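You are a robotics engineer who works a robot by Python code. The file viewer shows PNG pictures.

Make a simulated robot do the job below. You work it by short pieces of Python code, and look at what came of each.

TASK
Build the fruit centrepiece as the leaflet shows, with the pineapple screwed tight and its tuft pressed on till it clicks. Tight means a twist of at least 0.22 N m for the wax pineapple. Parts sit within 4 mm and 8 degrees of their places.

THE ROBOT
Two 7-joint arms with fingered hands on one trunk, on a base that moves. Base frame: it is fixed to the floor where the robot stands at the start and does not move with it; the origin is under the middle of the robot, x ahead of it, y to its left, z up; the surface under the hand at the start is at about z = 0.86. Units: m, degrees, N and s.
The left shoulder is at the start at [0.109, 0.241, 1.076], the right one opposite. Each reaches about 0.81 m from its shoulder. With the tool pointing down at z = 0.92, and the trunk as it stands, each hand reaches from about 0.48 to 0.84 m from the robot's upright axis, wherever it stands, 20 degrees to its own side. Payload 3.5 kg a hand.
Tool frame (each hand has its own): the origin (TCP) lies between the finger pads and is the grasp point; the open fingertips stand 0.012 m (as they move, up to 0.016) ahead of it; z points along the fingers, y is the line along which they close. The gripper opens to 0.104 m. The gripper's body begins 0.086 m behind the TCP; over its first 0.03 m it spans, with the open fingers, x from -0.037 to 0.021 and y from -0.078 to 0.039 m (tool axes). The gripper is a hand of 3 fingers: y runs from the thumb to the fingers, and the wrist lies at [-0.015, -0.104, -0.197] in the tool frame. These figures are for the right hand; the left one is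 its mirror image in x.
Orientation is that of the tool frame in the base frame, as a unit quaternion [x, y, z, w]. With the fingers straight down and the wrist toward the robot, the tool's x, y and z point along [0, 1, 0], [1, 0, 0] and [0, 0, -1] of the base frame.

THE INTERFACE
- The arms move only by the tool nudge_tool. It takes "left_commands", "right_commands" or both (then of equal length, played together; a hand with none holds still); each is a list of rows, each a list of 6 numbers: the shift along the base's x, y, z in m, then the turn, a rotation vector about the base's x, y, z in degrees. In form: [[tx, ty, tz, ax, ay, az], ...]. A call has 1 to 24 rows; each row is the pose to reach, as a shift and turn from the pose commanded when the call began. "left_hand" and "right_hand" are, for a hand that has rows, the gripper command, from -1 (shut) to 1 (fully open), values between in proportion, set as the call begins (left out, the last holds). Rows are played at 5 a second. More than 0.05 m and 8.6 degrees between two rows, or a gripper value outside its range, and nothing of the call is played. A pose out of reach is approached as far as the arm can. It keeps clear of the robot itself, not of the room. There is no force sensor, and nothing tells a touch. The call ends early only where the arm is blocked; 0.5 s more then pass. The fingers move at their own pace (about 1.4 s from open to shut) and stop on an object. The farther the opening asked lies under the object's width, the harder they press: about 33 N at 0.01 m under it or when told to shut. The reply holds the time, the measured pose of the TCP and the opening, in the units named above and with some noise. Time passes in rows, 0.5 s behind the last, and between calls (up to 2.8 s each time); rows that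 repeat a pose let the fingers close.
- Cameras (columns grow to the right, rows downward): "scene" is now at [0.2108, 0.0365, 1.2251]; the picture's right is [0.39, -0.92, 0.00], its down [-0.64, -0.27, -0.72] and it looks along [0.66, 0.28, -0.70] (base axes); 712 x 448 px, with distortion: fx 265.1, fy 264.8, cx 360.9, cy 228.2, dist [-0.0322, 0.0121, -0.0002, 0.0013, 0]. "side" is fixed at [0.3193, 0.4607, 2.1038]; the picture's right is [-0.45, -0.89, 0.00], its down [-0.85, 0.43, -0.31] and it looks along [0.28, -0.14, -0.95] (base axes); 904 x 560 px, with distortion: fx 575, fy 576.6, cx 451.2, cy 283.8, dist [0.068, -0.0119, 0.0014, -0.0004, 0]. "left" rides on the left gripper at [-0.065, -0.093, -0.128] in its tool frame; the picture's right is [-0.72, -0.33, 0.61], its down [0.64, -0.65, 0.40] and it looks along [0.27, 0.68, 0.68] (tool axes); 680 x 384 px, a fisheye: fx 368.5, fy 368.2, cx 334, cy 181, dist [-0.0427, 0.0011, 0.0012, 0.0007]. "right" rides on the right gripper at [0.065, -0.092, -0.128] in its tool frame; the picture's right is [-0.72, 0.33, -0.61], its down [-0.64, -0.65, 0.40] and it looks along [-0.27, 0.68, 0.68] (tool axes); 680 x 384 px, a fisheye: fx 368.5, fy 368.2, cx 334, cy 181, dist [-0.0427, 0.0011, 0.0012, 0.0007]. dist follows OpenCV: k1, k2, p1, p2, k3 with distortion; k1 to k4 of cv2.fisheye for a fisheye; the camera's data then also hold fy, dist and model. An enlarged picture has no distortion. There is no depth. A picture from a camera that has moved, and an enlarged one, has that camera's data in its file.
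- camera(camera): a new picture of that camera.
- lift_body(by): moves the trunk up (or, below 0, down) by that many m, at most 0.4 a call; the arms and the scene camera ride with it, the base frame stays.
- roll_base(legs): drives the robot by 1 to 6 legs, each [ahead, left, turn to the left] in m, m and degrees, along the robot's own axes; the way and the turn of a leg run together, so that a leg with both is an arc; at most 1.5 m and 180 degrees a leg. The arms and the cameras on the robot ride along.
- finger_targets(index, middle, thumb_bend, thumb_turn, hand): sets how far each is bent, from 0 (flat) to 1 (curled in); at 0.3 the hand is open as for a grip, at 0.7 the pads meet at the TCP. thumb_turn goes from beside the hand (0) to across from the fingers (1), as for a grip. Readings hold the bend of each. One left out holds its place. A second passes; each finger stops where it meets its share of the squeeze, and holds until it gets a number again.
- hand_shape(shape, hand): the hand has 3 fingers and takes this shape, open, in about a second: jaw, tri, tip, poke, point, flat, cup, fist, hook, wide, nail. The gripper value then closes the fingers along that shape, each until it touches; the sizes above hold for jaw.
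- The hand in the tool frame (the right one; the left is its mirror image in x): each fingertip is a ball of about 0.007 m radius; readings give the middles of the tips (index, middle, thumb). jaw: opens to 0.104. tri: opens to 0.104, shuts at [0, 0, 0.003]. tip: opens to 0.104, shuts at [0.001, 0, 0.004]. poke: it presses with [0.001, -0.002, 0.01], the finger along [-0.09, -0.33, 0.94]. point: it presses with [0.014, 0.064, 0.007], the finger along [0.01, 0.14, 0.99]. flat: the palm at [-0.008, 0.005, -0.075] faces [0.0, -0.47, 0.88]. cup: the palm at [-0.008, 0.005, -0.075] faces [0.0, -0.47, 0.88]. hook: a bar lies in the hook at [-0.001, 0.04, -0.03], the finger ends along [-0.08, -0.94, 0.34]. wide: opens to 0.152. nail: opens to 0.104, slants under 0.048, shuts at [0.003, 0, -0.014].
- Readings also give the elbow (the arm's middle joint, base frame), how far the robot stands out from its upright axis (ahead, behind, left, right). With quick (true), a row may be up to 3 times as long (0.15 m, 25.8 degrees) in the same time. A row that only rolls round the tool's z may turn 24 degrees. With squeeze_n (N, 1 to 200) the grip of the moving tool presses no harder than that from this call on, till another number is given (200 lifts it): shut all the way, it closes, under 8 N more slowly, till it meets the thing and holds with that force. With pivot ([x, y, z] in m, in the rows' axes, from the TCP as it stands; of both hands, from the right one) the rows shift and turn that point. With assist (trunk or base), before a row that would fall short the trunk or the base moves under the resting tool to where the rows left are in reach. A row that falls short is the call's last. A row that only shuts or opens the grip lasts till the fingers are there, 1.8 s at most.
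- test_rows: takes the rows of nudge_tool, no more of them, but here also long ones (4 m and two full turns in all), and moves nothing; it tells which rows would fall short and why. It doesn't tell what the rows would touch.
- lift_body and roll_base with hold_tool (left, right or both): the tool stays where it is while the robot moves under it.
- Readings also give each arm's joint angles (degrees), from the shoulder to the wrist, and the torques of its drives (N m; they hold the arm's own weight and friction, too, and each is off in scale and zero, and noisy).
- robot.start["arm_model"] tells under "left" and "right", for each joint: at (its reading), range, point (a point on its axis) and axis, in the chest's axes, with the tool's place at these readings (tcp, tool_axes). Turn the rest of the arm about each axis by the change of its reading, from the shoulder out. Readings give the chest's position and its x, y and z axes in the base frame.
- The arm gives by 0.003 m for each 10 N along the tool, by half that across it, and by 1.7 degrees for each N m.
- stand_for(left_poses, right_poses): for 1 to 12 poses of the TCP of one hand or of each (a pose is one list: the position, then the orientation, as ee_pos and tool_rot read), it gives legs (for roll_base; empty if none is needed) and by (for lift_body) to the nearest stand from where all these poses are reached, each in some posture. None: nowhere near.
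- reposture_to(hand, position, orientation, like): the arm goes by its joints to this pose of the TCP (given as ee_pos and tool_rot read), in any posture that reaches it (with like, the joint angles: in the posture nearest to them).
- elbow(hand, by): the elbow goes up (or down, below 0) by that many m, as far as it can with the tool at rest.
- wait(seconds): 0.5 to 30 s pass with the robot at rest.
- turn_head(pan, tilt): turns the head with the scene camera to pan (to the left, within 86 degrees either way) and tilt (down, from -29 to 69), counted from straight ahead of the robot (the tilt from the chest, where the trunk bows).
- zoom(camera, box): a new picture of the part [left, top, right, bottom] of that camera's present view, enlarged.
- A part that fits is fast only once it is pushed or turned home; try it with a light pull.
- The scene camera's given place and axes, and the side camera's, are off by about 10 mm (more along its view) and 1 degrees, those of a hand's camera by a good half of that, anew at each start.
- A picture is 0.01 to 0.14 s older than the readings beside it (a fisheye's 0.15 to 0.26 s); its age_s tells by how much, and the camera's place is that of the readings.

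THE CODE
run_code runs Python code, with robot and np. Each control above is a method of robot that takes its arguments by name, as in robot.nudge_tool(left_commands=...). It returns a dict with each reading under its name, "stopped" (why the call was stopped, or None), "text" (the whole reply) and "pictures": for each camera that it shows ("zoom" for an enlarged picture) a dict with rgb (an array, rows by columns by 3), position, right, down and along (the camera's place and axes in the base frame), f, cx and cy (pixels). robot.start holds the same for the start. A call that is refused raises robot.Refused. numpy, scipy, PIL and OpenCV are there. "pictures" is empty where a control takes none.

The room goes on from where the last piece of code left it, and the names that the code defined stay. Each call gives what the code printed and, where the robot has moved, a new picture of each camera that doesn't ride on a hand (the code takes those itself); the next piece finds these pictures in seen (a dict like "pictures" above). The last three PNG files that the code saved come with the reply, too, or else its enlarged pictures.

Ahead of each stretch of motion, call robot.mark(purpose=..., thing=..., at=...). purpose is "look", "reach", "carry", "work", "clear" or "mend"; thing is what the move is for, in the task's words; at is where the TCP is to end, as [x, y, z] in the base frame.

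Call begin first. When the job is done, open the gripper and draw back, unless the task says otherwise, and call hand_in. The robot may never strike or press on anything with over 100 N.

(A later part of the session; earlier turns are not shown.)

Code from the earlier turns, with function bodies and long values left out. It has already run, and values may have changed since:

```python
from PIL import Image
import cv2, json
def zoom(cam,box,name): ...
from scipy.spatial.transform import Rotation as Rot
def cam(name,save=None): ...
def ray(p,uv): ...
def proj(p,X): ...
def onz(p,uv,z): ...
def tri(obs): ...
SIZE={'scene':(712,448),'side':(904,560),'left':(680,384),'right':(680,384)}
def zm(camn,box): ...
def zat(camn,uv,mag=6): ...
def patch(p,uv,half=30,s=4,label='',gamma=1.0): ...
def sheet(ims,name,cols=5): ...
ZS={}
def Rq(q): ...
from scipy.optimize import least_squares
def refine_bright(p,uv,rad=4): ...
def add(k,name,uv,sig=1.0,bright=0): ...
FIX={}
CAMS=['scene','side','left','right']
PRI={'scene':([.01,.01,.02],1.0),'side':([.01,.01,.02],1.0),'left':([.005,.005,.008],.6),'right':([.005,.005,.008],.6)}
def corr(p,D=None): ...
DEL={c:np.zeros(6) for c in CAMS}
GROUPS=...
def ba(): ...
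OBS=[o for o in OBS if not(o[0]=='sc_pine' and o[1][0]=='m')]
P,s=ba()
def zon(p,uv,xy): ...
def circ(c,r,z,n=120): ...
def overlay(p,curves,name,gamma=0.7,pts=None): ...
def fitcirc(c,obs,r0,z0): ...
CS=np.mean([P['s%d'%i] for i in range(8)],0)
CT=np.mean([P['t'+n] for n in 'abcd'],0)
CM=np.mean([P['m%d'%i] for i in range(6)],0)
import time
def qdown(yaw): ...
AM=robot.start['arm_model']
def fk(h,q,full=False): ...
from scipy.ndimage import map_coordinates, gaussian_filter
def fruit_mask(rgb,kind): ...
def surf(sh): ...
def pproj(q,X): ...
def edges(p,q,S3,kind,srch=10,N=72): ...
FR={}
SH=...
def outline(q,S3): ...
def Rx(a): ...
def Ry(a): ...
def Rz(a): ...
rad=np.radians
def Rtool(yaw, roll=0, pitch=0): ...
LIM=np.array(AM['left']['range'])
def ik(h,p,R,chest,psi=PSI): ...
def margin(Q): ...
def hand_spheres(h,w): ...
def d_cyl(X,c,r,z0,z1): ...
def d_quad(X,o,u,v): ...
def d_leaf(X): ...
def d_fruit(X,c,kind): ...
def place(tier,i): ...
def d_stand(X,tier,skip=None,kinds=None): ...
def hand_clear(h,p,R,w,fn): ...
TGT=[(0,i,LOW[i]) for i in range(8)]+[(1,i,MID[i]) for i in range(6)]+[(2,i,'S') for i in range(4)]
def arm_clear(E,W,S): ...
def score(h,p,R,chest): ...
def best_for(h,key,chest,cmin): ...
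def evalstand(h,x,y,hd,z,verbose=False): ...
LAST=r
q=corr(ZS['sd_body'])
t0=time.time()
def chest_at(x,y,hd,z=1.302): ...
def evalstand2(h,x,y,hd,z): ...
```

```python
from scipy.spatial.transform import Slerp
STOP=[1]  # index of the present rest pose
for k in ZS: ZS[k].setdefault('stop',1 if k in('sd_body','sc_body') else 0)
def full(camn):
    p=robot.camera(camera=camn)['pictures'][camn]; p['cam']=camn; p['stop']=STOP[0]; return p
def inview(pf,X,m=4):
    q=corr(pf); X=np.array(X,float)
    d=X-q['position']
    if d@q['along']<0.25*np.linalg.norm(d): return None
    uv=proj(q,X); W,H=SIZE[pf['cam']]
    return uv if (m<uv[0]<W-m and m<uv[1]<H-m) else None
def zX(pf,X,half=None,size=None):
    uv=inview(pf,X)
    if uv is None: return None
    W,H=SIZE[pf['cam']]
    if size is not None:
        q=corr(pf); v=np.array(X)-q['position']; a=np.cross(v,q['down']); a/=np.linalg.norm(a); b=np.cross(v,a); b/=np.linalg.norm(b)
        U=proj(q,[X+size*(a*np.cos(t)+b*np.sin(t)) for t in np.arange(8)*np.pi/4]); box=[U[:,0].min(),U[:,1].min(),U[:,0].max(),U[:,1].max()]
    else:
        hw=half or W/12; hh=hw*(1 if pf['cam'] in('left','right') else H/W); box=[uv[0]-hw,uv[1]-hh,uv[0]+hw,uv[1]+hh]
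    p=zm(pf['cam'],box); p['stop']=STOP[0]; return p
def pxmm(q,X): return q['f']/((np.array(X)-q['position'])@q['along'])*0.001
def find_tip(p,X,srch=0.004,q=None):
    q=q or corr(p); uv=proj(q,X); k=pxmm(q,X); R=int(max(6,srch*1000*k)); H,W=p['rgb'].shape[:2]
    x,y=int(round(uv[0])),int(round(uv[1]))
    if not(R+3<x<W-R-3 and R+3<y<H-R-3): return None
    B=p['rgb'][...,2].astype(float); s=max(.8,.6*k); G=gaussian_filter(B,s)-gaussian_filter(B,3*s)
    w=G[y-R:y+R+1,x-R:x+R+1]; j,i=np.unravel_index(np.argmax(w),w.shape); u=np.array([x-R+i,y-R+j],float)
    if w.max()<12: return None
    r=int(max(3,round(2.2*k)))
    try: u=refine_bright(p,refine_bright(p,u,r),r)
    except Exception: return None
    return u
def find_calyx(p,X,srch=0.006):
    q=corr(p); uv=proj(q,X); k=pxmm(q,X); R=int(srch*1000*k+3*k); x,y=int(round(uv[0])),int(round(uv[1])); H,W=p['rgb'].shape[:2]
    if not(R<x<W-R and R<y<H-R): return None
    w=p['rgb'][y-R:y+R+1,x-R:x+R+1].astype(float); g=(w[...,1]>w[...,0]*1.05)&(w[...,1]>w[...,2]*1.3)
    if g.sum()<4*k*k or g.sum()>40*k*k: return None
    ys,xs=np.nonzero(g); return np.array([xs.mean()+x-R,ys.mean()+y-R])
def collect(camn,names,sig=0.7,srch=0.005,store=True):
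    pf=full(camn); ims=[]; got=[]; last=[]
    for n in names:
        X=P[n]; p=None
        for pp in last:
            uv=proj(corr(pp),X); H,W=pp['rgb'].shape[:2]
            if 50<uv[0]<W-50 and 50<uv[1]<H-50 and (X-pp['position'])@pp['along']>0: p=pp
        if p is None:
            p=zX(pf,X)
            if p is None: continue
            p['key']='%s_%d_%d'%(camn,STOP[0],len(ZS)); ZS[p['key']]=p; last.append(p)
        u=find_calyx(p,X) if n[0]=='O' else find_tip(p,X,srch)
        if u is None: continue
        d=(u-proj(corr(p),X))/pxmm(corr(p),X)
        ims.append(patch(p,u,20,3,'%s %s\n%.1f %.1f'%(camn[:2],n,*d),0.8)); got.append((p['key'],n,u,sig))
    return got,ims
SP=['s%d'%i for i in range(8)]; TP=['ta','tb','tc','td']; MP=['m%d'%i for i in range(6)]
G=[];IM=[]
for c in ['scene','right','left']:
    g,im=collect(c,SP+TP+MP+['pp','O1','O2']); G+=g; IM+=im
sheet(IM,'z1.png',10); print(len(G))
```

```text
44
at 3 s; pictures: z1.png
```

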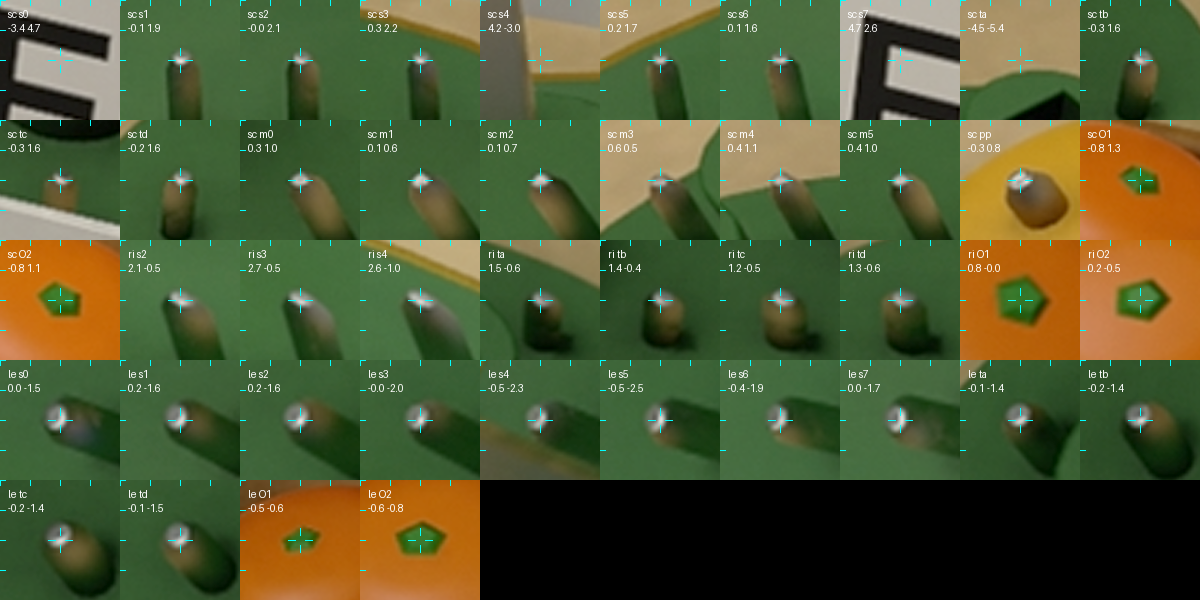

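```python
bad={('scene','s0'),('scene','s4'),('scene','s7'),('scene','ta')}
OBS+=[(k,n,u,1.0) for k,n,u,s_ in G if (ZS[k]['cam'],n) not in bad]
def Rm(p):
    R=np.stack([p['right'],p['down'],p['along']],1); U,_,Vt=np.linalg.svd(R); return U@Vt
NOI={}
def corr(p,D=None,noise=True):
    d=(DEL if D is None else D)[p['cam']].copy()
    if noise: d=d+NOI.get((p['cam'],p.get('stop',0)),0)
    R=Rm(p); R2=R@Rot.from_rotvec(d[3:]).as_matrix()
    q=dict(p); q['position']=p['position']+R@d[:3]; q['right'],q['down'],q['along']=R2.T
    return q
from scipy.sparse import lil_matrix
NSIG={'scene':(.001,.1),'left':(.0006,.1),'right':(.0006,.1)}
def ba(verbose=True):
    names=sorted({o[1] for o in OBS}); idx={n:i for i,n in enumerate(names)}
    X0=[]
    for n in names:
        if n in P: X0.append(P[n]); continue
        ob=[(corr(ZS[o[0]]),o[2]) for o in OBS if o[1]==n]; X0.append(FIX[n][0] if n in FIX else tri(ob)[0])
    cs=sorted({(ZS[o[0]]['cam'],ZS[o[0]].get('stop',0)) for o in OBS if ZS[o[0]]['cam']!='side'}); ci={c:i for i,c in enumerate(cs)}
    Rn=np.array([Rm(ZS[o[0]]) for o in OBS]); On=np.array([ZS[o[0]]['position'] for o in OBS])
    dn=np.array([np.linalg.solve(np.stack([ZS[o[0]][a] for a in('right','down','along')],1),ray(ZS[o[0]],o[2])) for o in OBS]); nn=dn[:,:2]/dn[:,2:]
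    wt=np.array([ZS[o[0]]['f']/o[3] for o in OBS]); ic=np.array([CAMS.index(ZS[o[0]]['cam']) for o in OBS])
    ist=np.array([ci.get((ZS[o[0]]['cam'],ZS[o[0]].get('stop',0)),len(cs)) for o in OBS]); ip=np.array([idx[o[1]] for o in OBS])
    ns=len(cs); sN=np.array([[NSIG[c[0]][0]]*3+[rad(NSIG[c[0]][1])]*3 for c in cs]); sD=np.array([list(PRI[c][0])+[rad(PRI[c][1])]*3 for c in CAMS])
    def f(x):
        D=x[:24].reshape(4,6); N=np.r_[x[24:24+6*ns].reshape(-1,6),np.zeros((1,6))]; X=x[24+6*ns:].reshape(-1,3)
        d=D[ic]+N[ist]; c=np.einsum('nij,ni->nj',Rn,X[ip]-On)-d[:,:3]; c=Rot.from_rotvec(-d[:,3:]).apply(c)
        r=[((c[:,:2]/c[:,2:]-nn)*wt[:,None]).ravel(),(D/sD).ravel(),(N[:-1]/sN).ravel()]
        r+=[(X[idx[n]]-t)/s_ for n,(t,s_) in FIX.items() if n in idx]
        for g in GROUPS:
            if not all(n in idx for n in g): continue
            z=X[[idx[n] for n in g],2]; r.append((z-z.mean())/(0.0002 if g[0][0] in 'tsm' else 0.0005))
        return np.concatenate(r)
    s=least_squares(f,np.r_[np.concatenate([DEL[c] for c in CAMS]),np.ravel([NOI.get(c,np.zeros(6)) for c in cs]),np.ravel(X0)],x_scale=0.01,loss='soft_l1',f_scale=2)
    for i,c in enumerate(CAMS): DEL[c]=s.x[6*i:6*i+6]
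    for i,c in enumerate(cs): NOI[c]=s.x[24+6*i:30+6*i]
    P.update(dict(zip(names,s.x[24+6*ns:].reshape(-1,3))))
    global CS,CT,CM
    CS=np.mean([P[n] for n in SP],0); CT=np.mean([P[n] for n in TP],0); CM=np.mean([P[n] for n in MP],0)
    if verbose:
        sd_=np.sqrt(np.diag(np.linalg.inv(s.jac.T@s.jac)))
        for i,c in enumerate(CAMS): print(c,(DEL[c][:3]*1000).round(1),np.degrees(DEL[c][3:]).round(2),'+-',(sd_[6*i:6*i+3]*1000).round(1))
        for c in cs[-6:]: print(c,(NOI[c][:3]*1000).round(1),np.degrees(NOI[c][3:]).round(2))
        e=np.linalg.norm(s.fun[:2*len(OBS)].reshape(-1,2),axis=1); print('rms',np.sqrt((e**2).mean()),[(OBS[i][0],OBS[i][1],e[i].round(1)) for i in np.argsort(-e)[:4]])
        print('CS',CS,'+-',sd_[24+6*ns+3*idx['s0']:][:3],'CT',CT,'CM',CM,{n:P[n].round(4).tolist() for n in ['A1','A2','A3','A4','pp']})
ba()
# ---------- motion helpers
CMD={}
def sync(r):
    global LAST; LAST=r; STOP[0]+=1
    for h in ['left','right']: CMD[h]=(np.array(r[h+'_ee_pos']),Rq(r[h+'_tool_rot']))
def chest(): return (np.array(LAST['chest position']),np.array(LAST['chest axes']).T)
for h in ['left','right']: CMD[h]=(np.array(LAST[h+'_ee_pos']),Rq(LAST[h+'_tool_rot']))
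def ang(Ra,Rb): return np.degrees(Rot.from_matrix(Ra@Rb.T).magnitude())
def plan(h,keys,v=0.042,w=8.0,blend=0.05,slow_end=None,start=None,slow_start=None):
    K=[start or CMD[h]]+[(np.array(p,float),R) for p,R in keys]
    Pk=np.array([k[0] for k in K]); sl=Slerp(np.arange(len(K)),Rot.from_matrix([k[1] for k in K]))
    def at(u): return np.array([np.interp(u,np.arange(len(K)),Pk[:,j]) for j in range(3)]).T
    L=np.maximum(np.linalg.norm(np.diff(Pk,axis=0),axis=1),1e-6); U=[];X=[]; u0=0
    bl=blend if hasattr(blend,'__len__') else [blend]*len(K)
    for i in range(1,len(K)-1):
        a=min(.5,bl[i-1]/L[i-1]); b=min(.5,bl[i-1]/L[i])
        u=np.linspace(u0,i-a,40); U+=list(u); X+=list(at(u)); t=np.linspace(0,1,30)[:,None]
        X+=list((1-t)**2*at(i-a)+2*t*(1-t)*Pk[i]+t*t*at(i+b)); U+=list(((1-t)**2*(i-a)+2*t*(1-t)*i+t*t*(i+b))[:,0]); u0=i+b
    u=np.linspace(u0,len(K)-1,80); U+=list(u); X+=list(at(u)); U=np.clip(U,0,len(K)-1); X=np.array(X); Rs=sl(U)
    dp=np.linalg.norm(np.diff(X,axis=0),axis=1); da=np.degrees((Rs[1:]*Rs[:-1].inv()).magnitude())
    sp=np.r_[0,np.cumsum(dp)]; sa=np.r_[0,np.cumsum(da)]; mid=(sp[1:]+sp[:-1])/2; ma=(sa[1:]+sa[:-1])/2
    vv=np.minimum(v,np.minimum(np.sqrt(2*(slow_start or .014)*mid)+.002,np.sqrt(2*(slow_end or .009)*(sp[-1]-mid))+.001))
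    ww=np.minimum(w,np.minimum(np.sqrt(8*ma)+1,np.sqrt(6*(sa[-1]-ma))+1))
    T=np.r_[0,np.cumsum(np.maximum(dp/vv,da/ww)+1e-9)]; n=max(1,int(np.ceil(T[-1]))); ts=np.arange(1,n+1)*T[-1]/n
    Xo=np.array([np.interp(ts,T,X[:,j]) for j in range(3)]).T; Ro=sl(np.clip(np.interp(ts,T,U),0,len(K)-1)).as_matrix()
    return list(zip(Xo,Ro))
def rows_of(h,poses):
    p0,R0=CMD[h]; return [list(map(float,np.r_[p-p0,np.degrees(Rot.from_matrix(R@R0.T).as_rotvec())])) for p,R in poses]
def yaw_of(R): return np.degrees(np.arctan2(R[1,1],R[0,1]))
def swivel(h,r=None):
    r=r or LAST; ps=np.arange(-180,180,1.); o=ik(h,r[h+'_ee_pos'],Rq(r[h+'_tool_rot']),(np.array(r['chest position']),np.array(r['chest axes']).T),rad(ps))
    return None if o is None else ps[np.argmin(np.linalg.norm(o[1]-r[h+'_elbow'],axis=1))]
LOG=[]
def show(h,r=None):
    r=r or LAST; p=np.array(r[h+'_ee_pos']); R=Rq(r[h+'_tool_rot'])
    print('t',r['t'],h,p,'err mm',((p-CMD[h][0])*1000).round(1),'deg',np.degrees(Rot.from_matrix(R@CMD[h][1].T).as_rotvec()).round(2),'yaw %.1f'%yaw_of(R),'grip',r[h+'_grip_width'],'q',r[h+'_joint angles'],'sw',swivel(h,r),'tq',r[h+'_joint torques'],r['stopped'] or '')
def run(h,poses,hand=None,quiet=False,**kw):
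    global LAST
    n=len(poses); k=int(np.ceil(n/24)); cuts=np.linspace(0,n,k+1).round().astype(int)
    for a,b in zip(cuts[:-1],cuts[1:]):
        args={h+'_commands':rows_of(h,poses[a:b])}; args.update(kw)
        if hand is not None and a==0: args[h+'_hand']=float(hand)
        r=robot.nudge_tool(**args); LAST=r; STOP[0]+=1; CMD[h]=poses[b-1]
        LOG.append((STOP[0],h,CMD[h],{k_:v_ for k_,v_ in r.items() if k_ not in('pictures',)}))
        if not quiet: show(h)
        if r['stopped'] or 'short' in r['text']:
            print(r['text']); raise RuntimeError('stopped')
    return r
def opening(w): return float(np.clip(w/0.104*2-1,-1,1))
pl_=plan('right',[([0.66,-0.18,1.09],Rtool(-15))]); print(len(pl_))
print(robot.test_rows(right_commands=rows_of('right',pl_))['text'])
```

```text
scene [ -2.3 -11.5 -12.7] [-0.02  0.05 -0.62] +- [2.2 1.8 1.9]
side [ 3.9 -2.2  0.7] [ 0.09  0.48 -0.16] +- [4.1 3.4 3. ]
left [-0.1 -3.2 16. ] [ 0.03 -0.59  0.02] +- [2.  1.3 1.9]
right [ 3.4 -1.8  2.4] [-0.22  0.39 -0.42] +- [1.9 2.  1.6]
('left', 0) [ 0.3 -0.2  0.2] [ 0.05 -0.02  0.01]
('left', 1) [-0.3  0.2 -0.1] [-0.05  0.   -0.01]
('right', 0) [ 0.2 -0.  -0.1] [-0.02  0.04  0.05]
('right', 1) [-0.2 -0.   0.1] [ 0.02 -0.03 -0.06]
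('scene', 0) [-0.3  0.   0.2] [-0.03  0.01  0.01]
('scene', 1) [ 0.3 -0.1 -0.2] [ 0.03 -0.01 -0.02]
rms 0.41175478547845284 [('sd_top', 'thb', np.float64(1.1)), ('l_tray', 'P1', np.float64(1.0)), ('sd_top', 'thc', np.float64(1.0)), ('l_tray', 'tc1', np.float64(1.0))]
CS [0.7068 0.446  0.9293] +- [0.0029 0.0017 0.0018] CT [0.7483 0.1615 0.8803] CM [0.4673 0.8111 0.8884] {'A1': [0.7811, -0.251, 0.9213], 'A2': [0.6889, -0.1072, 0.9212], 'A3': [0.554, -0.1897, 0.9214], 'A4': [0.464, -0.1242, 0.9213], 'pp': [0.2945, 0.5596, 0.9466]}
11
every row is in reach
right fingertips at the last pose, as now bent (base frame): [[0.716, -0.189, 1.088], [0.713, -0.206, 1.087], [0.601, -0.165, 1.089]]
at 3 s; pictures: scene, side
```

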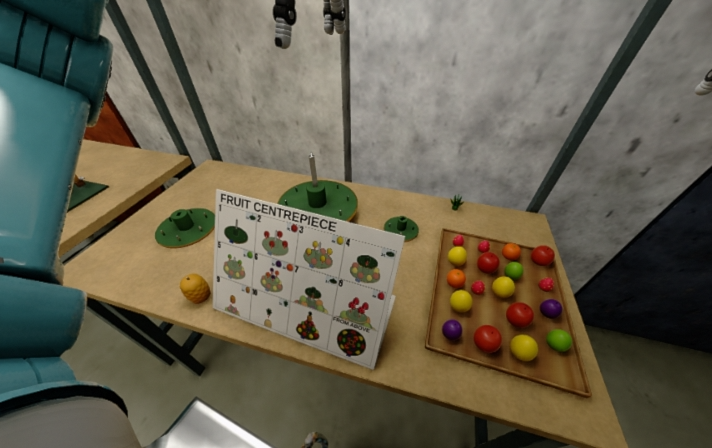

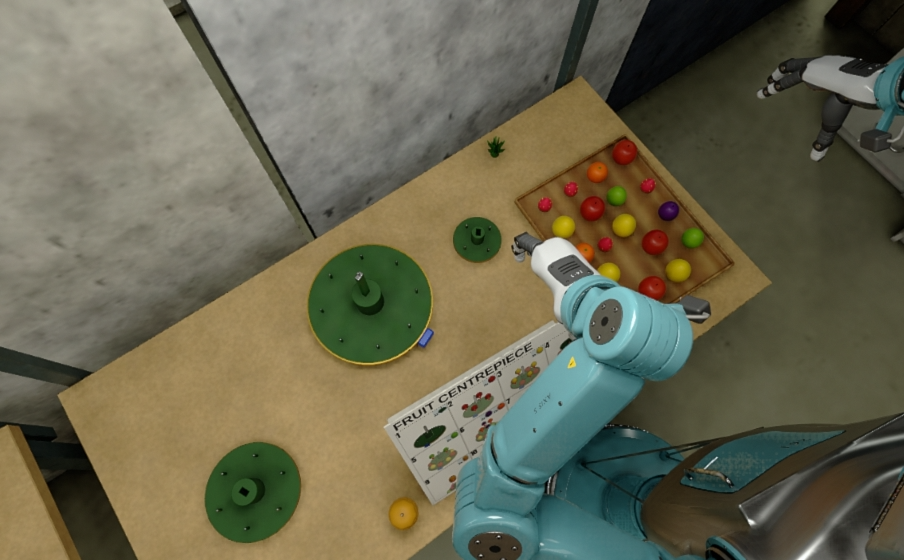

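```python
robot.mark(purpose='reach',thing='red apple',at=[0.7811,-0.251,0.889])
r=run('right',pl_,hand=opening(0.076)); print(r['text'])
G=[];IM=[]
g,im=collect('right',SP+TP+['O1','O2']); G+=g; IM+=im
sheet(IM,'z1.png',8); Image.fromarray(full('right')['rgb']).save('z2.png')
```

```text
t 6.0 right [ 0.6585 -0.1796  1.089 ] err mm [-1.5  0.4 -1. ] deg [-0.14  0.18  0.05] yaw -15.0 grip 0.0741 q [80.1, 21.5, -66.9, 66.8, 40.5, -79.8, 55.5] sw 69.0 tq [16.86, -0.15, 4.48, 1.68, -0.58, 0.7, 0.04] 
t: 6.0
left_ee_pos: [0.4518, 0.2435, 1.418]
left_tool_rot: [0.708, 0.707, -0.001, -0.001]
left_grip_width: 0.1038
left_shape: jaw
left_bend: [0.3, 0.3, 0.3, 0.97]
left_fingertips: [[-0.0061, 0.0581, 0.0031], [0.0113, 0.0594, 0.004], [-0.0004, -0.0583, 0.0018]]
left_joint angles: [116.3, 41.4, -55.3, 93.2, 79.7, -115.3, 46.3]
left_joint torques: [14.46, -1.77, 5.06, -1.3, -0.32, 0.59, 0.14]
left_elbow: [0.2642, 0.4234, 1.4092]
right_ee_pos: [0.6585, -0.1796, 1.089]
right_tool_rot: [0.793, 0.609, -0.002, 0.0]
right_grip_width: 0.0741
right_shape: jaw
right_bend: [0.41, 0.41, 0.41, 0.99]
right_fingertips: [[0.0063, 0.0451, 0.0039], [-0.012, 0.0451, 0.0035], [-0.0001, -0.0457, 0.0026]]
right_joint angles: [80.1, 21.5, -66.9, 66.8, 40.5, -79.8, 55.5]
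right_joint torques: [16.86, -0.15, 4.48, 1.68, -0.58, 0.7, 0.04]
right_elbow: [0.3269, -0.3297, 1.2428]
right joints allow a turn about the tool's z of: [50.0, -70.0]
trunk travel left (down, up): [-0.395, 0.359]
robot x, y, heading: [-0.0004, -0.0042, 0.2]
stands out: [0.727, 0.24, 0.499, 0.403]
chest position: [0.0221, -0.0006, 1.3023]
chest axes: [[0.998, 0.0, -0.0638], [0.0, 1.0, -0.0001], [0.0638, 0.0001, 0.998]]
head pan, tilt: [23.1, 44.1]
at 6 s; pictures: scene, side, z1.png, z2.png
```

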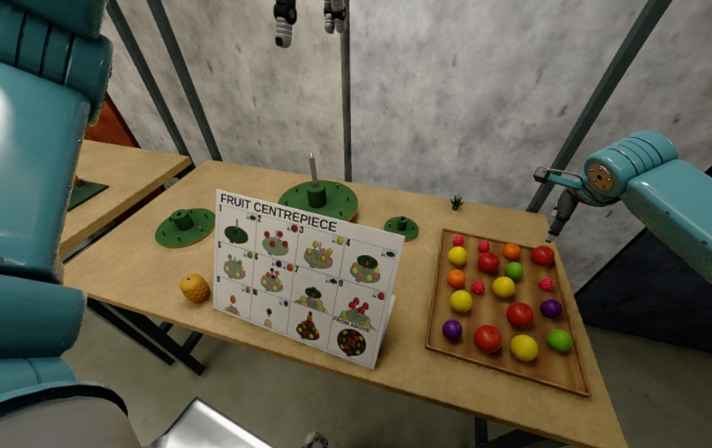

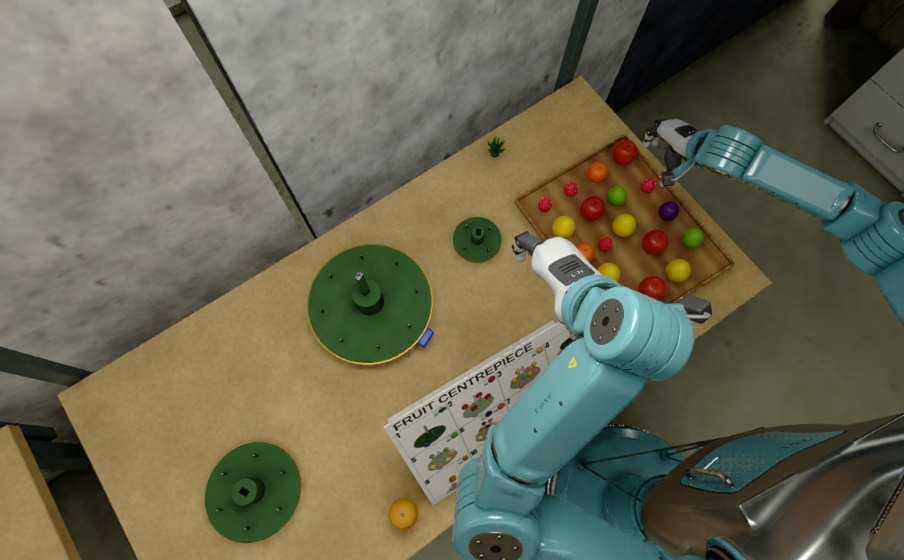

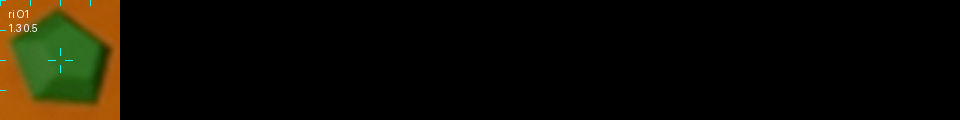

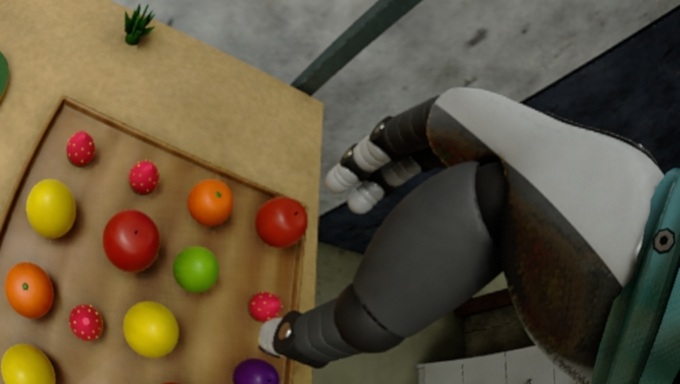

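```python
OBS+=[(k,n,u,1.0) for k,n,u,s_ in G]
pf=full('right'); ZS['r2_a']=zX(pf,(P['A2']+P['O2'])/2,size=0.075); ZS['r2_b']=zX(pf,P['A1'],size=0.04)
Image.fromarray(ZS['r2_a']['rgb']).save('z1.png'); Image.fromarray(ZS['r2_b']['rgb']).save('z2.png')
r=robot.roll_base(legs=[[0.094,0.2,0],[0,0,70]],hold_tool='right'); print(r['text']); old=CMD['right']; sync(r); print(CMD['right'][0]-old[0]); show('right')
```

```text
t: 17.2
left_ee_pos: [0.2483, 0.6888, 1.4192]
left_tool_rot: [0.389, 0.921, -0.002, -0.001]
left_grip_width: 0.1038
left_shape: jaw
left_bend: [0.3, 0.3, 0.3, 0.97]
left_fingertips: [[-0.0061, 0.0581, 0.0031], [0.0113, 0.0594, 0.004], [-0.0004, -0.0583, 0.0018]]
left_joint angles: [116.3, 41.4, -55.3, 93.2, 79.7, -115.3, 46.3]
left_joint torques: [14.78, -1.75, 4.99, -1.44, -0.34, 0.57, 0.15]
left_elbow: [-0.0171, 0.682, 1.4068]
right_ee_pos: [0.6588, -0.1791, 1.0895]
right_tool_rot: [0.792, 0.611, 0.002, 0.0]
right_grip_width: 0.0741
right_shape: jaw
right_bend: [0.41, 0.41, 0.41, 0.99]
right_fingertips: [[0.0063, 0.0451, 0.0039], [-0.012, 0.0451, 0.0035], [-0.0001, -0.0457, 0.0026]]
right_joint angles: [61.9, 140.6, -88.9, 119.0, 67.3, -35.0, 59.2]
right_joint torques: [-2.88, 5.88, 4.91, -2.33, -0.28, 0.6, 0.08]
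right_elbow: [0.3069, -0.2249, 1.4142]
trunk travel left (down, up): [-0.395, 0.359]
robot x, y, heading: [0.0929, 0.2004, 44.2]
stands out: [0.528, 0.24, 0.499, 0.737]
chest position: [0.11, 0.2145, 1.3013]
chest axes: [[0.7157, 0.6955, -0.064], [-0.6969, 0.7171, 0.0], [0.0459, 0.0446, 0.9979]]
head pan, tilt: [23.1, 44.1]
cut short: leg 2
[-0.0012  0.0009 -0.0005]
t 17.2 right [ 0.6588 -0.1791  1.0895] err mm [0. 0. 0.] deg [0. 0. 0.] yaw -14.7 grip 0.0741 q [61.9, 140.6, -88.9, 119.0, 67.3, -35.0, 59.2] sw 117.0 tq [-2.88, 5.88, 4.91, -2.33, -0.28, 0.6, 0.08]
at 17 s; pictures: scene, side, z1.png, z2.png
```

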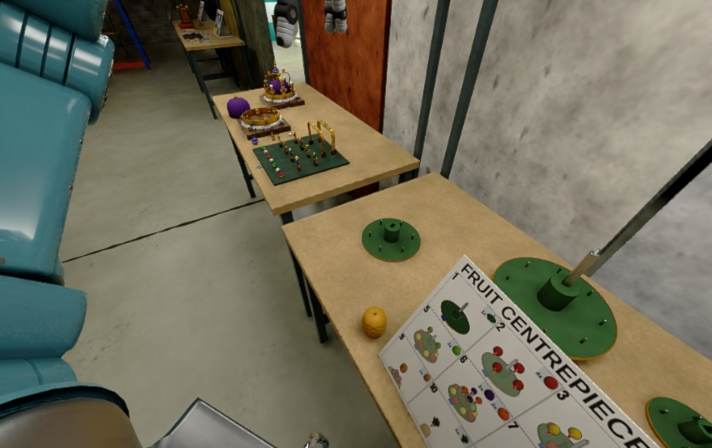

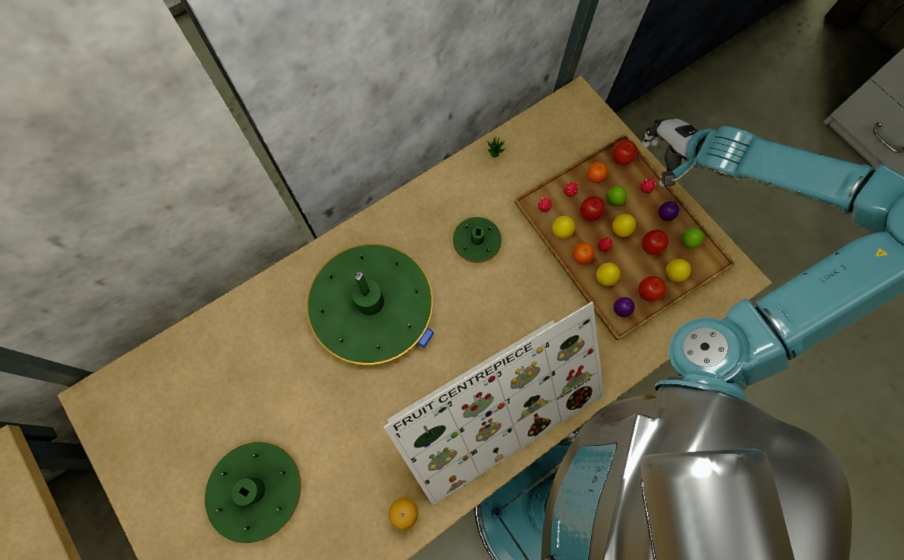

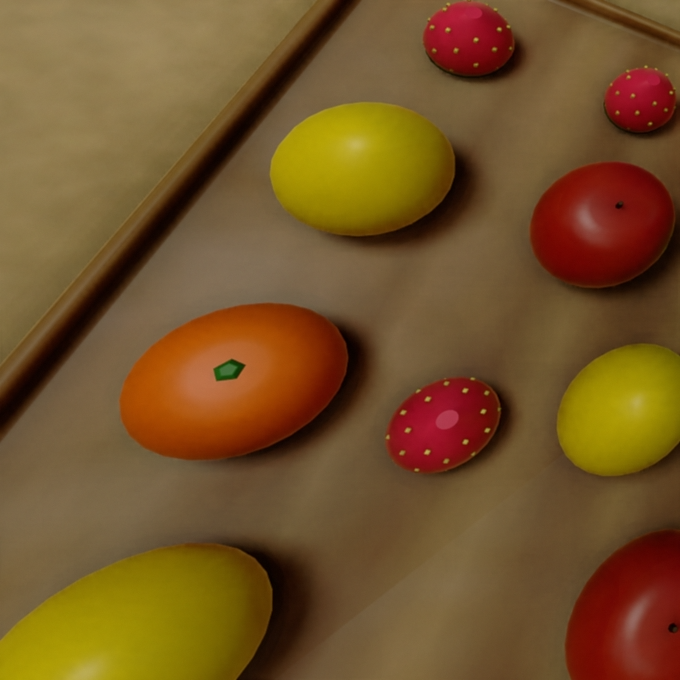

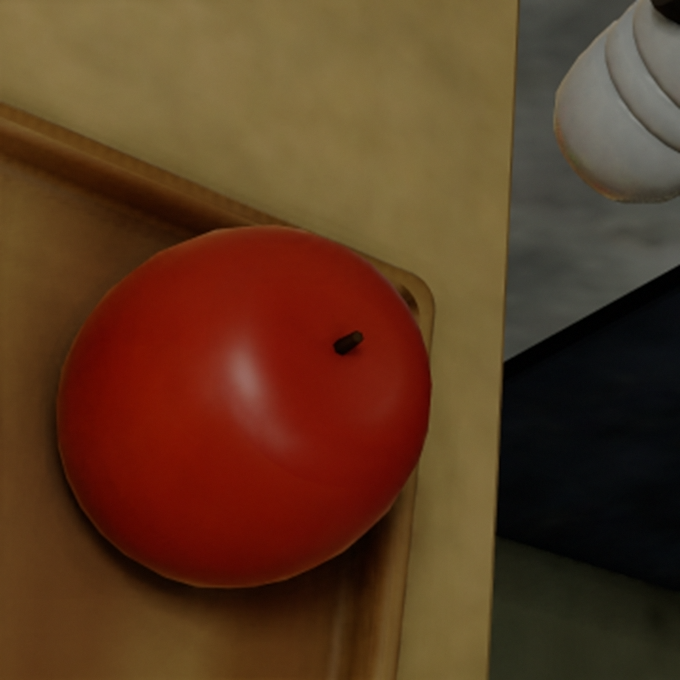

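```python
add('r2_a','O2',(229,370),1.5); add('r2_a','A2',(620,205),1.2); add('r2_b','A1',(357,338),2)
AX={h:np.array([np.array(a)/np.linalg.norm(a) for a in AM[h]['axis']]) for h in AM}
def rodr(a,t):
    K=np.array([[0,-a[2],a[1]],[a[2],0,-a[0]],[-a[1],a[0],0]]); return np.eye(3)+np.sin(t)*K+(1-np.cos(t))*K@K
def fkw(h,q,ch):
    m=AM[h]; R=ch[1].copy(); t=ch[0].copy(); pts=[];axs=[]
    for i in range(7):
        p=np.array(m['point'][i]); pts.append(R@p+t); axs.append(R@AX[h][i]); Ri=rodr(AX[h][i],rad(q[i]-m['at'][i])); t=R@(p-Ri@p)+t; R=R@Ri
    pt=R@np.array(m['tcp'])+t; pts=np.array(pts); axs=np.array(axs)
    return pt,R@np.array(m['tool_axes']).T,pts,np.r_[np.cross(axs,pt-pts).T,axs.T]
def track(h,q,seq,qref=None,gain=0.0,Wt=np.ones(7),sub=2):
    q=np.array(q,float); out=[]
    for (p,R),ch in seq:
        for it in range(4):
            pt,Rt,pts,J=fkw(h,q,ch); e=np.r_[p-pt,Rot.from_matrix(R@Rt.T).as_rotvec()]
            free=np.ones(7)
            for _ in range(3):
                Wi=np.diag(free/Wt); Jp=Wi@J.T@np.linalg.inv(J@Wi@J.T+1e-6*np.eye(6)); dq=np.degrees(Jp@e)
                if qref is not None and it==0: dq+=(np.eye(7)-Jp@J)@(free*gain*(qref-q))
                viol=((q+dq<LIM[:,0]-.3)&(dq<0))|((q+dq>LIM[:,1]+.3)&(dq>0))
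                if not viol.any(): break
                free[viol]=1e-6
            q+=dq
        pt,Rt,pts,J=fkw(h,q,ch); out.append((q.copy(),pts,np.linalg.norm(p-pt)))
    return out
ch1=chest_at(0,0,0); q1=[102.3,27.0,-44.5,82.9,58.3,-115.1,38.5]; q2=[80.1,21.5,-66.9,66.8,40.5,-79.8,55.5]
seq1=[(x,ch1) for x in plan('right',[([0.66,-0.18,1.09],Rtool(-15))],v=.02,start=(np.array([0.5314,-0.2021,1.3776]),Rtool(0)))]
hold=(np.array([.6588,-.1791,1.0895]),Rtool(-15))
seq2=[(hold,chest_at(.093*u,.2*u,0)) for u in np.linspace(0,1,40)]+[(hold,chest_at(.093,.2,44.2*u)) for u in np.linspace(0,1,40)]
print('true',q2,LAST['right_joint angles'])
for nm,qr in [('none',None),('mid',LIM.mean(1)),('start',np.array(AM['right']['at']))]:
    for g in ([0] if qr is None else [.01,.05,.2]):
        print(nm,g,track('right',q1,seq1,qr,g)[-1][0].round(0),track('right',q2,seq2,qr,g)[-1][0].round(0))
G=[];IM=[]
for c in ['right','scene','left']:
    g,im=collect(c,SP+TP+MP+['pp','O1','O2'] if c!='right' else ['O1','O2']); G+=g; IM+=im
sheet(IM,'z1.png',10)
```

```text
true [80.1, 21.5, -66.9, 66.8, 40.5, -79.8, 55.5] [61.9, 140.6, -88.9, 119.0, 67.3, -35.0, 59.2]
none 0 [ 76.  19. -59.  66.  34. -82.  52.] [ 61. 140. -89. 119.  67. -35.  60.]
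mid 0.01 [ 74.  18. -54.  66.  31. -83.  50.] [ 45. 141. -87. 119.  64. -23.  71.]
mid 0.05 [ 69.  13. -42.  66.  21. -87.  43.] [ -10.   33.   83.  119.   31. -109.    2.]
mid 0.2 [ 63.   5. -24.  66.   5. -89.  32.] [   4.   32.   83.  119.   20. -114.  -10.]
start 0.01 [ 77.  20. -61.  66.  36. -81.  53.] [ 76. 140. -91. 119.  66. -46.  53.]
start 0.05 [ 81.  21. -68.  66.  42. -79.  56.] [ 99. 141. -93. 119.  62. -63.  43.]
start 0.2 [ 84.  22. -75.  66.  46. -76.  58.] [114. 142. -95. 119.  58. -74.  36.]
at 17 s; pictures: z1.png
```

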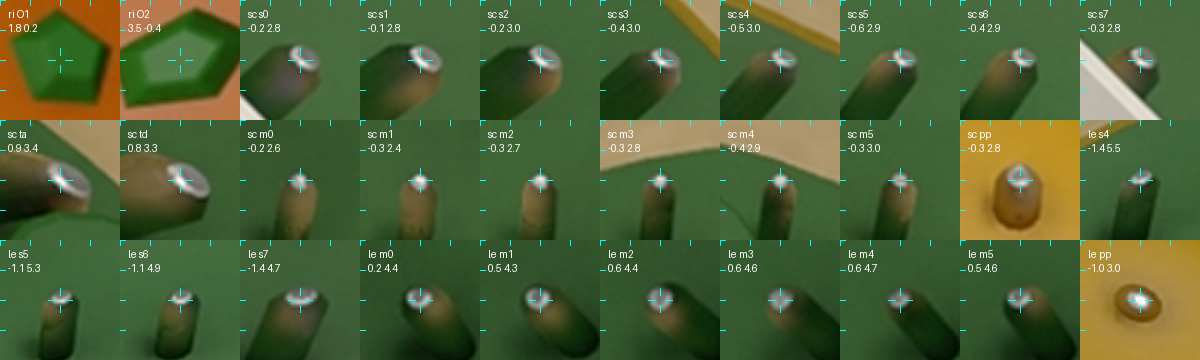

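```python
def tip_center(p,X,u0,rt=0.00135):
    q=corr(p); c=proj(q,X); ring=proj(q,circ(X,rt,X[2],24))-c; k=np.abs(ring).max(); R=int(np.ceil(2.2*k))+3
    x,y=int(round(u0[0])),int(round(u0[1])); H,W=p['rgb'].shape[:2]
    if not(R<x<W-R-1 and R<y<H-R-1): return u0
    w=p['rgb'][y-R:y+R+1,x-R:x+R+1].astype(float); B=w[...,2]; lo=np.percentile(B,35); B=np.clip(B,lo,lo+0.42*(B.max()-lo))
    S=4; B=cv2.resize(B,None,fx=S,fy=S,interpolation=cv2.INTER_LINEAR); n=int(np.ceil(1.35*k*S))+1
    def disc(s):
        m=np.zeros((2*n+1,2*n+1),np.uint8); cv2.fillPoly(m,[np.round((ring*s*S+n)*16).astype(np.int32)],1,cv2.LINE_8,4); return m.astype(float)
    a=disc(1.); b=disc(1.35)-a; T=a/a.sum()-0.6*b/max(b.sum(),1)
    C=cv2.filter2D(B,-1,T); m=int(k*S*0.9)+1; c0=(2*R+1)*S//2; Cw=C[c0-m:c0+m+1,c0-m:c0+m+1]; j,i=np.unravel_index(np.argmax(Cw),Cw.shape)
    return np.array([x-R+(c0-m+i+.5)/S-.5,y-R+(c0-m+j+.5)/S-.5])
OBS+=[(k,n,u,1.0) for k,n,u,s_ in G if not(n=='s7' and ZS[k]['cam']=='scene')]
IM=[]
for j,o in enumerate(OBS):
    if o[1] in SP+TP+MP:
        u=tip_center(ZS[o[0]],P[o[1]],o[2]); OBS[j]=(o[0],o[1],u,max(0.6,0.25*pxmm(corr(ZS[o[0]]),P[o[1]]))); IM.append(patch(ZS[o[0]],u,15,3,o[0][:5]+o[1],0.8))
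sheet(IM,'z1.png',13)
_ft=find_tip
def find_tip(p,X,srch=0.004,q=None):
    u=_ft(p,X,srch,q); return None if u is None else tip_center(p,X,u)
ba()
```

```text
scene [ -2.3 -10.9 -13.1] [ 0.    0.11 -0.73] +- [1.  1.3 1.2]
side [ 1.5 -0.7  2.1] [ 0.13  0.67 -0.25] +- [2.3 2.5 1.8]
left [ 0.5 -3.1 15.1] [ 0.08 -0.51 -0.11] +- [1.3 1.1 1.2]
right [ 3.2 -1.4  0.8] [-0.22  0.46 -0.51] +- [1.4 1.5 1.3]
('right', 1) [-0.2  0.   0.4] [ 0.02 -0.   -0.08]
('right', 2) [-0.2 -0.1  0.3] [ 0.02 -0.02  0.01]
('right', 3) [-0.1 -0.  -0.8] [-0.02 -0.06  0.02]
('scene', 0) [ 0.2  0.2 -0.3] [-0.03  0.01  0.01]
('scene', 1) [ 0.4  0.  -0.3] [ 0.   -0.01 -0.01]
('scene', 3) [-0.6 -0.3  0.7] [ 0.03  0.01 -0.01]
rms 0.4451309630285065 [('l_tray', 'P1', np.float64(1.2)), ('sd_leaf', 'lfL', np.float64(1.0)), ('scene_3_57', 'pp', np.float64(1.0)), ('l_tray', 'tc1', np.float64(1.0))]
CS [0.7053 0.4444 0.9297] +- [0.0015 0.0013 0.0013] CT [0.7471 0.16   0.8816] CM [0.4659 0.8084 0.888 ] {'A1': [0.7802, -0.2521, 0.9228], 'A2': [0.6876, -0.1082, 0.9226], 'A3': [0.553, -0.1907, 0.9228], 'A4': [0.463, -0.1252, 0.9227], 'pp': [0.2937, 0.5578, 0.946]}
at 17 s; pictures: z1.png
```

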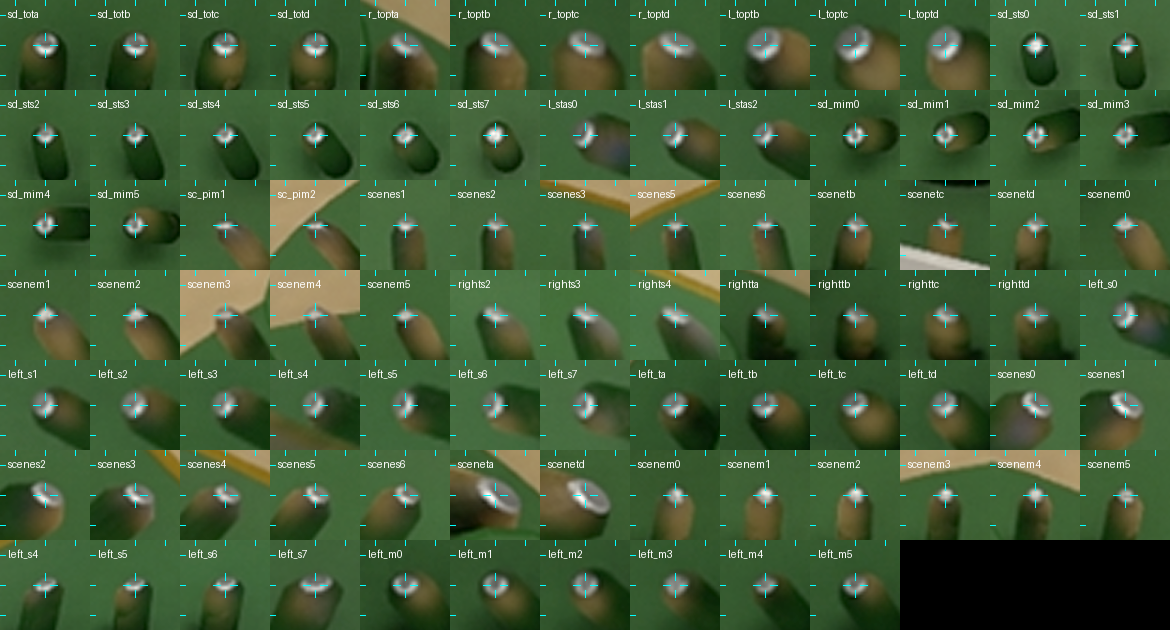

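```python
def ik2(h,p,R,ch,psi):
    o=ik(h,p,R,ch,psi)
    if o is None: return None
    Q,E,W,S=o; Q2=Q.copy(); Q2[:,0]=(Q[:,0]+180+120)%360-120; Q2[:,1]=180-Q[:,1]; Q2[:,2]=(Q[:,2]+360)%360-180
    return Q,Q2,E,W,S
PSA=np.arange(-30,141,10)
def fmap(h,p,y,ch,R=None):
    o=ik2(h,p,Rtool(y) if R is None else R,ch,rad(PSA))
    if o is None: return 'far'
    Q,Q2,E,W,S=o; m1,m2=margin(Q),margin(Q2); s=''
    for i in range(len(PSA)):
        c=arm_clear(E[i],W,S)
        s+='x' if c<0.012 and max(m1[i],m2[i])>3 else 'B' if min(m1[i],m2[i])>3 else '1' if m1[i]>3 else '2' if m2[i]>3 else '.'
    return s+' L%.2f'%np.linalg.norm(W-S)
print('psi',PSA)
for hd,bx,by in [(44.2,.093,.2),(60,.093,.2),(70,.093,.2)]:
    ch=chest_at(bx,by,hd); print('heading',hd)
    for n,ys in [('A4',[0,45,90]),('P2',[0,45,90]),('L3',[0,45,90]),('L4',[0,45]),('A3',[0,45]),('G2',[-30,30]),('A1',[-30,0]),('A2',[0,45])]:
        print(' ',n,[ (y,fmap('right',FR[n],y,ch)) for y in ys])
    for i,ys in [(0,[60,100]),(1,[40,70]),(2,[20,60]),(3,[50,80]),(4,[-30,90]),(5,[-30,0]),(6,[0,50]),(7,[60,100])]:
        print('  s%d'%i,[ (y,fmap('right',place(0,i)[0]+[0,0,.027],y,ch)) for y in ys])
```

```text
psi [-30 -20 -10   0  10  20  30  40  50  60  70  80  90 100 110 120 130 140]
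heading 44.2
  A4 [(0, 'xx111...1111...... L0.30'), (45, '.....1111111...... L0.36'), (90, '.......11111...222 L0.40')]
  P2 [(0, '.........11....... L0.26'), (45, '....11111111...... L0.31'), (90, '.......11111..2222 L0.35')]
  L3 [(0, 'x1.111111111.....2 L0.28'), (45, '...111111111..2222 L0.34'), (90, '......11111122222. L0.40')]
  L4 [(0, 'xx1111111111...... L0.35'), (45, '.....1111111...... L0.42')]
  A3 [(0, 'xx1111111111....22 L0.37'), (45, '...111111111..22.. L0.44')]
  G2 [(-30, 'xx1111111111....22 L0.39'), (30, '..1111111111...... L0.48')]
  A1 [(-30, '1111111BBBBB111..2 L0.52'), (0, '1111111BBBBB11111. L0.55')]
  A2 [(0, 'xxx1111111BBB22222 L0.41'), (45, 'x11111111BBBB222.. L0.47')]
  s0 [(60, '.xxxxxxxx11111111. L0.41'), (100, 'xxxxxxxxx11111111. L0.46')]
  s1 [(40, 'xxxxxxxx11111111.. L0.42'), (70, 'xxxxxxxx11111111.. L0.44')]
  s2 [(20, 'xxxxxxxxxx1111111. L0.48'), (60, 'xxxxxxxxx11111111. L0.50')]
  s3 [(50, 'xxxxxxxx1111111111 L0.56'), (80, 'far')]
  s4 [(-30, 'far'), (90, 'far')]
  s5 [(-30, 'far'), (0, 'far')]
  s6 [(0, '..xxxxxxxx11111111 L0.55'), (50, '.xxxxxxxxx11111111 L0.52')]
  s7 [(60, '.xxxxxxxxx1111111. L0.45'), (100, 'xxxxxxxxxx1111111. L0.50')]
heading 60
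  A4 [(0, '...x11............ L0.34'), (45, '......111111...... L0.40'), (90, '........1111...... L0.44')]
  P2 [(0, '...1.............. L0.28'), (45, '.....1.....1...... L0.34'), (90, '........1111...... L0.38')]
  L3 [(0, 'xxxx1....111...... L0.30'), (45, '....11111111...... L0.36'), (90, '.......11111....22 L0.41')]
  L4 [(0, '...111111111...... L0.39'), (45, '......111111...... L0.46')]
  A3 [(0, 'xxx111111111...... L0.41'), (45, '....11111111...... L0.48')]
  G2 [(-30, '.xx111111111...... L0.42'), (30, '...111111111...... L0.52')]
  A1 [(-30, 'x1111111BBBBB2222. L0.53'), (0, '111BBBBBBBBBBB2... L0.56')]
  A2 [(0, 'xxxx11111111...222 L0.42'), (45, 'xxx111111111..22.. L0.48')]
  s0 [(60, 'xxxxxxxxx111111.22 L0.35'), (100, '.xxxxxxxx111111.22 L0.41')]
  s1 [(40, 'xxxxxxxxx111111222 L0.36'), (70, 'xxxxxxxxx111111222 L0.40')]
  s2 [(20, 'xxxxxxxxx1111111.2 L0.42'), (60, 'xxxxxxxxx111111122 L0.45')]
  s3 [(50, 'xxxxxxxx111111111. L0.50'), (80, 'xxxxxx1111111111.. L0.54')]
  s4 [(-30, 'far'), (90, '1111111111111111.. L0.58')]
  s5 [(-30, 'far'), (0, 'xxxxxxxxx11111111. L0.54')]
  s6 [(0, 'xxxxxxxxxx1111111. L0.49'), (50, 'xxxxxxxxx11111111. L0.46')]
  s7 [(60, 'xxxxxxxxxx111111.. L0.39'), (100, 'xxxxxxxxx1111111.. L0.44')]
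heading 70
  A4 [(0, '.....1............ L0.37'), (45, '......111111...... L0.43'), (90, '.........111...... L0.47')]
  P2 [(0, '.................. L0.31'), (45, '......1........... L0.37'), (90, '........1111...... L0.40')]
  L3 [(0, '..xx11............ L0.32'), (45, '.....1111111...... L0.39'), (90, '........1111...... L0.44')]
  L4 [(0, '.....111.......... L0.43'), (45, '......111111...... L0.49')]
  A3 [(0, '...x11111111...... L0.44'), (45, '....11111111...... L0.51')]
  G2 [(-30, '....11111111...... L0.46'), (30, '.....1111111...... L0.55')]
  A1 [(-30, 'xxxB11111111B222.. L0.55'), (0, 'far')]
  A2 [(0, 'xxxxx1111111.....2 L0.43'), (45, 'xxxx11111111...... L0.50')]
  s0 [(60, 'xxxxxxxxxx11112222 L0.33'), (100, '..xxxxxxxx11112222 L0.38')]
  s1 [(40, 'xxxxxxxxxx11112222 L0.34'), (70, 'xxxxxxxxx111122222 L0.37')]
  s2 [(20, 'xxxxxxxxxx11112222 L0.40'), (60, 'xxxxxxxxx111112222 L0.43')]
  s3 [(50, 'xxxxxxxxx111111122 L0.48'), (80, 'xxxxxxx111111111.. L0.52')]
  s4 [(-30, 'xxxxxxxxxxxxx1111. L0.55'), (90, 'xx11111111111111.. L0.55')]
  s5 [(-30, 'xxxxxxxx111111111. L0.55'), (0, 'xxxxxxxx111111111. L0.50')]
  s6 [(0, 'xxxxxxxxx11111111. L0.45'), (50, 'xxxxxxxxx1111111.. L0.42')]
  s7 [(60, 'xxxxxxxxxx11111.22 L0.36'), (100, 'xxxxxxxxx111111.22 L0.41')]
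at 17 s; pictures: none, as the robot has not moved
```

```python
def feat(p):
    if 'F' not in p:
        x=np.log(gaussian_filter(p['rgb'].astype(np.float32),(0.8,0.8,0))+6); m=x.mean(2,keepdims=True)
        p['F']=np.concatenate([x-m,0.6*m],2)
    return p['F']
def edges2(p,q,S3,kind,srch=6,N=90,inside=True):
    uv=pproj(q,S3); th=np.linspace(0,2*np.pi,N,endpoint=False); nn=np.c_[np.cos(th),np.sin(th)]; F=feat(p); H,W=F.shape[:2]
    key='m_'+kind
    if key not in p: p[key]=gaussian_filter(fruit_mask(p['rgb'],kind).astype(float),1)
    E=[];Nn=[]; ts=np.arange(-srch-1,srch+1.01,0.5); sup=uv@nn.T
    for k,n in enumerate(nn):
        w=np.exp((sup[:,k]-sup[:,k].max())/0.15); e=(uv*w[:,None]).sum(0)/w.sum(); pts=e+ts[:,None]*n
        if pts.min()<1 or pts[:,0].max()>W-2 or pts[:,1].max()>H-2: continue
        v=np.stack([map_coordinates(F[...,c],[pts[:,1],pts[:,0]],order=1) for c in range(4)],1)
        g=np.linalg.norm(v[4:]-v[:-4],axis=1); i=np.argmax(g)
        if i==0 or i==len(g)-1 or g[i]<0.08: continue
        t=ts[i+2]+0.25*(g[i-1]-g[i+1])/(g[i-1]-2*g[i]+g[i+1]-1e-9); pe=e+t*n
        pin_=e+(t-np.array([3,5,8,12]))[:,None]*n
        if inside and map_coordinates(p[key],[pin_[:,1],pin_[:,0]],order=1).max()<0.5: continue
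        E.append(pe); Nn.append(n)
    return np.array(E).reshape(-1,2),np.array(Nn).reshape(-1,2)
keys=['sd_tray1','sd_tray2','r_tray1','r_tray2','sc_tray1','sc_tray2','l_tray','r2_a','r2_b']
SH['L']=[.024,.028,2.2,0]; SH['G']=[.021,.024,2.2,0]
for n in FR:
    FR[n]=FR[n]+[-.0015,-.001,.002]
    if n[0]=='L': FR[n][2]=.894
for kind in 'ALGOPS':
    nm=[k for k in FR if k[0]==kind]
    for srch in [9,5,3]:
        data=[]
        for j,n in enumerate(nm):
            for k in keys:
                q=corr(ZS[k])
                E,Nn=edges2(ZS[k],q,surf(SH[kind])+FR[n],kind,srch)
                if len(E)>10: data.append((j,q,E,Nn))
        def f(x):
            S3=surf(x[:4]); r=[]
            for j,q,E,Nn in data:
                uv=pproj(q,S3+[x[5+2*j],x[6+2*j],x[4]]); r.append((E*Nn).sum(1)-(uv@Nn.T).max(0))
            return np.r_[np.concatenate(r),(x[2]-2.2)/.3]
        s=least_squares(f,np.r_[SH[kind],np.mean([FR[n][2] for n in nm]),np.ravel([FR[n][:2] for n in nm])],x_scale=[.01,.01,1,1]+[.01]*(1+2*len(nm)),loss='cauchy',f_scale=0.7)
        SH[kind]=s.x[:4]
        for j,n in enumerate(nm): FR[n]=np.r_[s.x[5+2*j:7+2*j],s.x[4]]
    print(kind,SH[kind],'med %.2f top %.4f bot %.4f'%(np.median(np.abs(s.fun)),s.x[4]+s.x[1],s.x[4]-s.x[1]),{n:FR[n].round(4).tolist() for n in nm})
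for i,k in enumerate(['sc_tray1','r_tray1']):
    im=ZS[k]['rgb'].copy(); q=corr(ZS[k])
    for n in FR: cv2.polylines(im,[np.round(outline(q,surf(SH[n[0]])+FR[n])*16).astype(np.int32)],False,(0,255,255),1,cv2.LINE_AA,4)
    Image.fromarray(im).save(f'z{i+1}.png')
C_=lambda k:corr(ZS[k])
TRC=[tri([(C_('sd_tray'),(500,543)),(C_('l_tray'),(524,666)),(C_('sc_tray2'),(24,303))]),tri([(C_('sd_tray1'),(39,356)),(C_('r_tray1'),(112,114)),(C_('sc_tray1'),(29,88))]),
 tri([(C_('sd_tray1'),(593,31)),(C_('r2_b'),(418,287))]),tri([(C_('sd_tray2'),(851,283)),(C_('r_tray2'),(648,668))])]
print(TRC)
```

```text
A [ 0.0272  0.029   2.3298 -0.0448] med 0.50 top 0.9210 bot 0.8629 {'A1': [0.7798, -0.2518, 0.892], 'A2': [0.6879, -0.1082, 0.892], 'A3': [0.5533, -0.1908, 0.892], 'A4': [0.4632, -0.1251, 0.892]}
L [ 0.0245  0.0306  1.9103 -0.0914] med 0.43 top 0.9233 bot 0.8620 {'L1': [0.6772, -0.0253, 0.8927], 'L2': [0.6195, -0.1511, 0.8927], 'L3': [0.5344, -0.0566, 0.8927], 'L4': [0.4734, -0.1997, 0.8927]}
G [ 0.0213  0.0247  2.27   -0.1465] med 0.40 top 0.9136 bot 0.8643 {'G1': [0.6917, -0.1769, 0.889], 'G2': [0.5254, -0.2745, 0.889]}
O [0.0234 0.0281 1.9579 0.1239] med 0.52 top 0.9096 bot 0.8533 {'O1': [0.7653, -0.1695, 0.8814], 'O2': [0.6026, -0.0352, 0.8814]}
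P [ 0.0215  0.025   2.0899 -0.0516] med 0.34 top 0.9111 bot 0.8610 {'P1': [0.6062, -0.2645, 0.8861], 'P2': [0.4552, -0.0503, 0.8861]}
S [ 0.0147  0.0193  2.3048 -0.3335] med 0.66 top 0.9037 bot 0.8651 {'S1': [0.7577, -0.0947, 0.8844], 'S2': [0.7498, -0.0199, 0.8844], 'S3': [0.6845, -0.2607, 0.8844], 'S4': [0.6015, -0.0941, 0.8844]}
[(array([ 0.4044, -0.0077,  0.8725]), array([0.0009, 0.0011, 0.0014])), (array([0.7924, 0.0329, 0.8744]), array([0.0001, 0.0006, 0.0005])), (array([ 0.8236, -0.2842,  0.88  ]), array([0.0003, 0.0003])), (array([ 0.4374, -0.3255,  0.8776]), array([0.0006, 0.0006]))]
at 17 s; pictures: z1.png, z2.png
```

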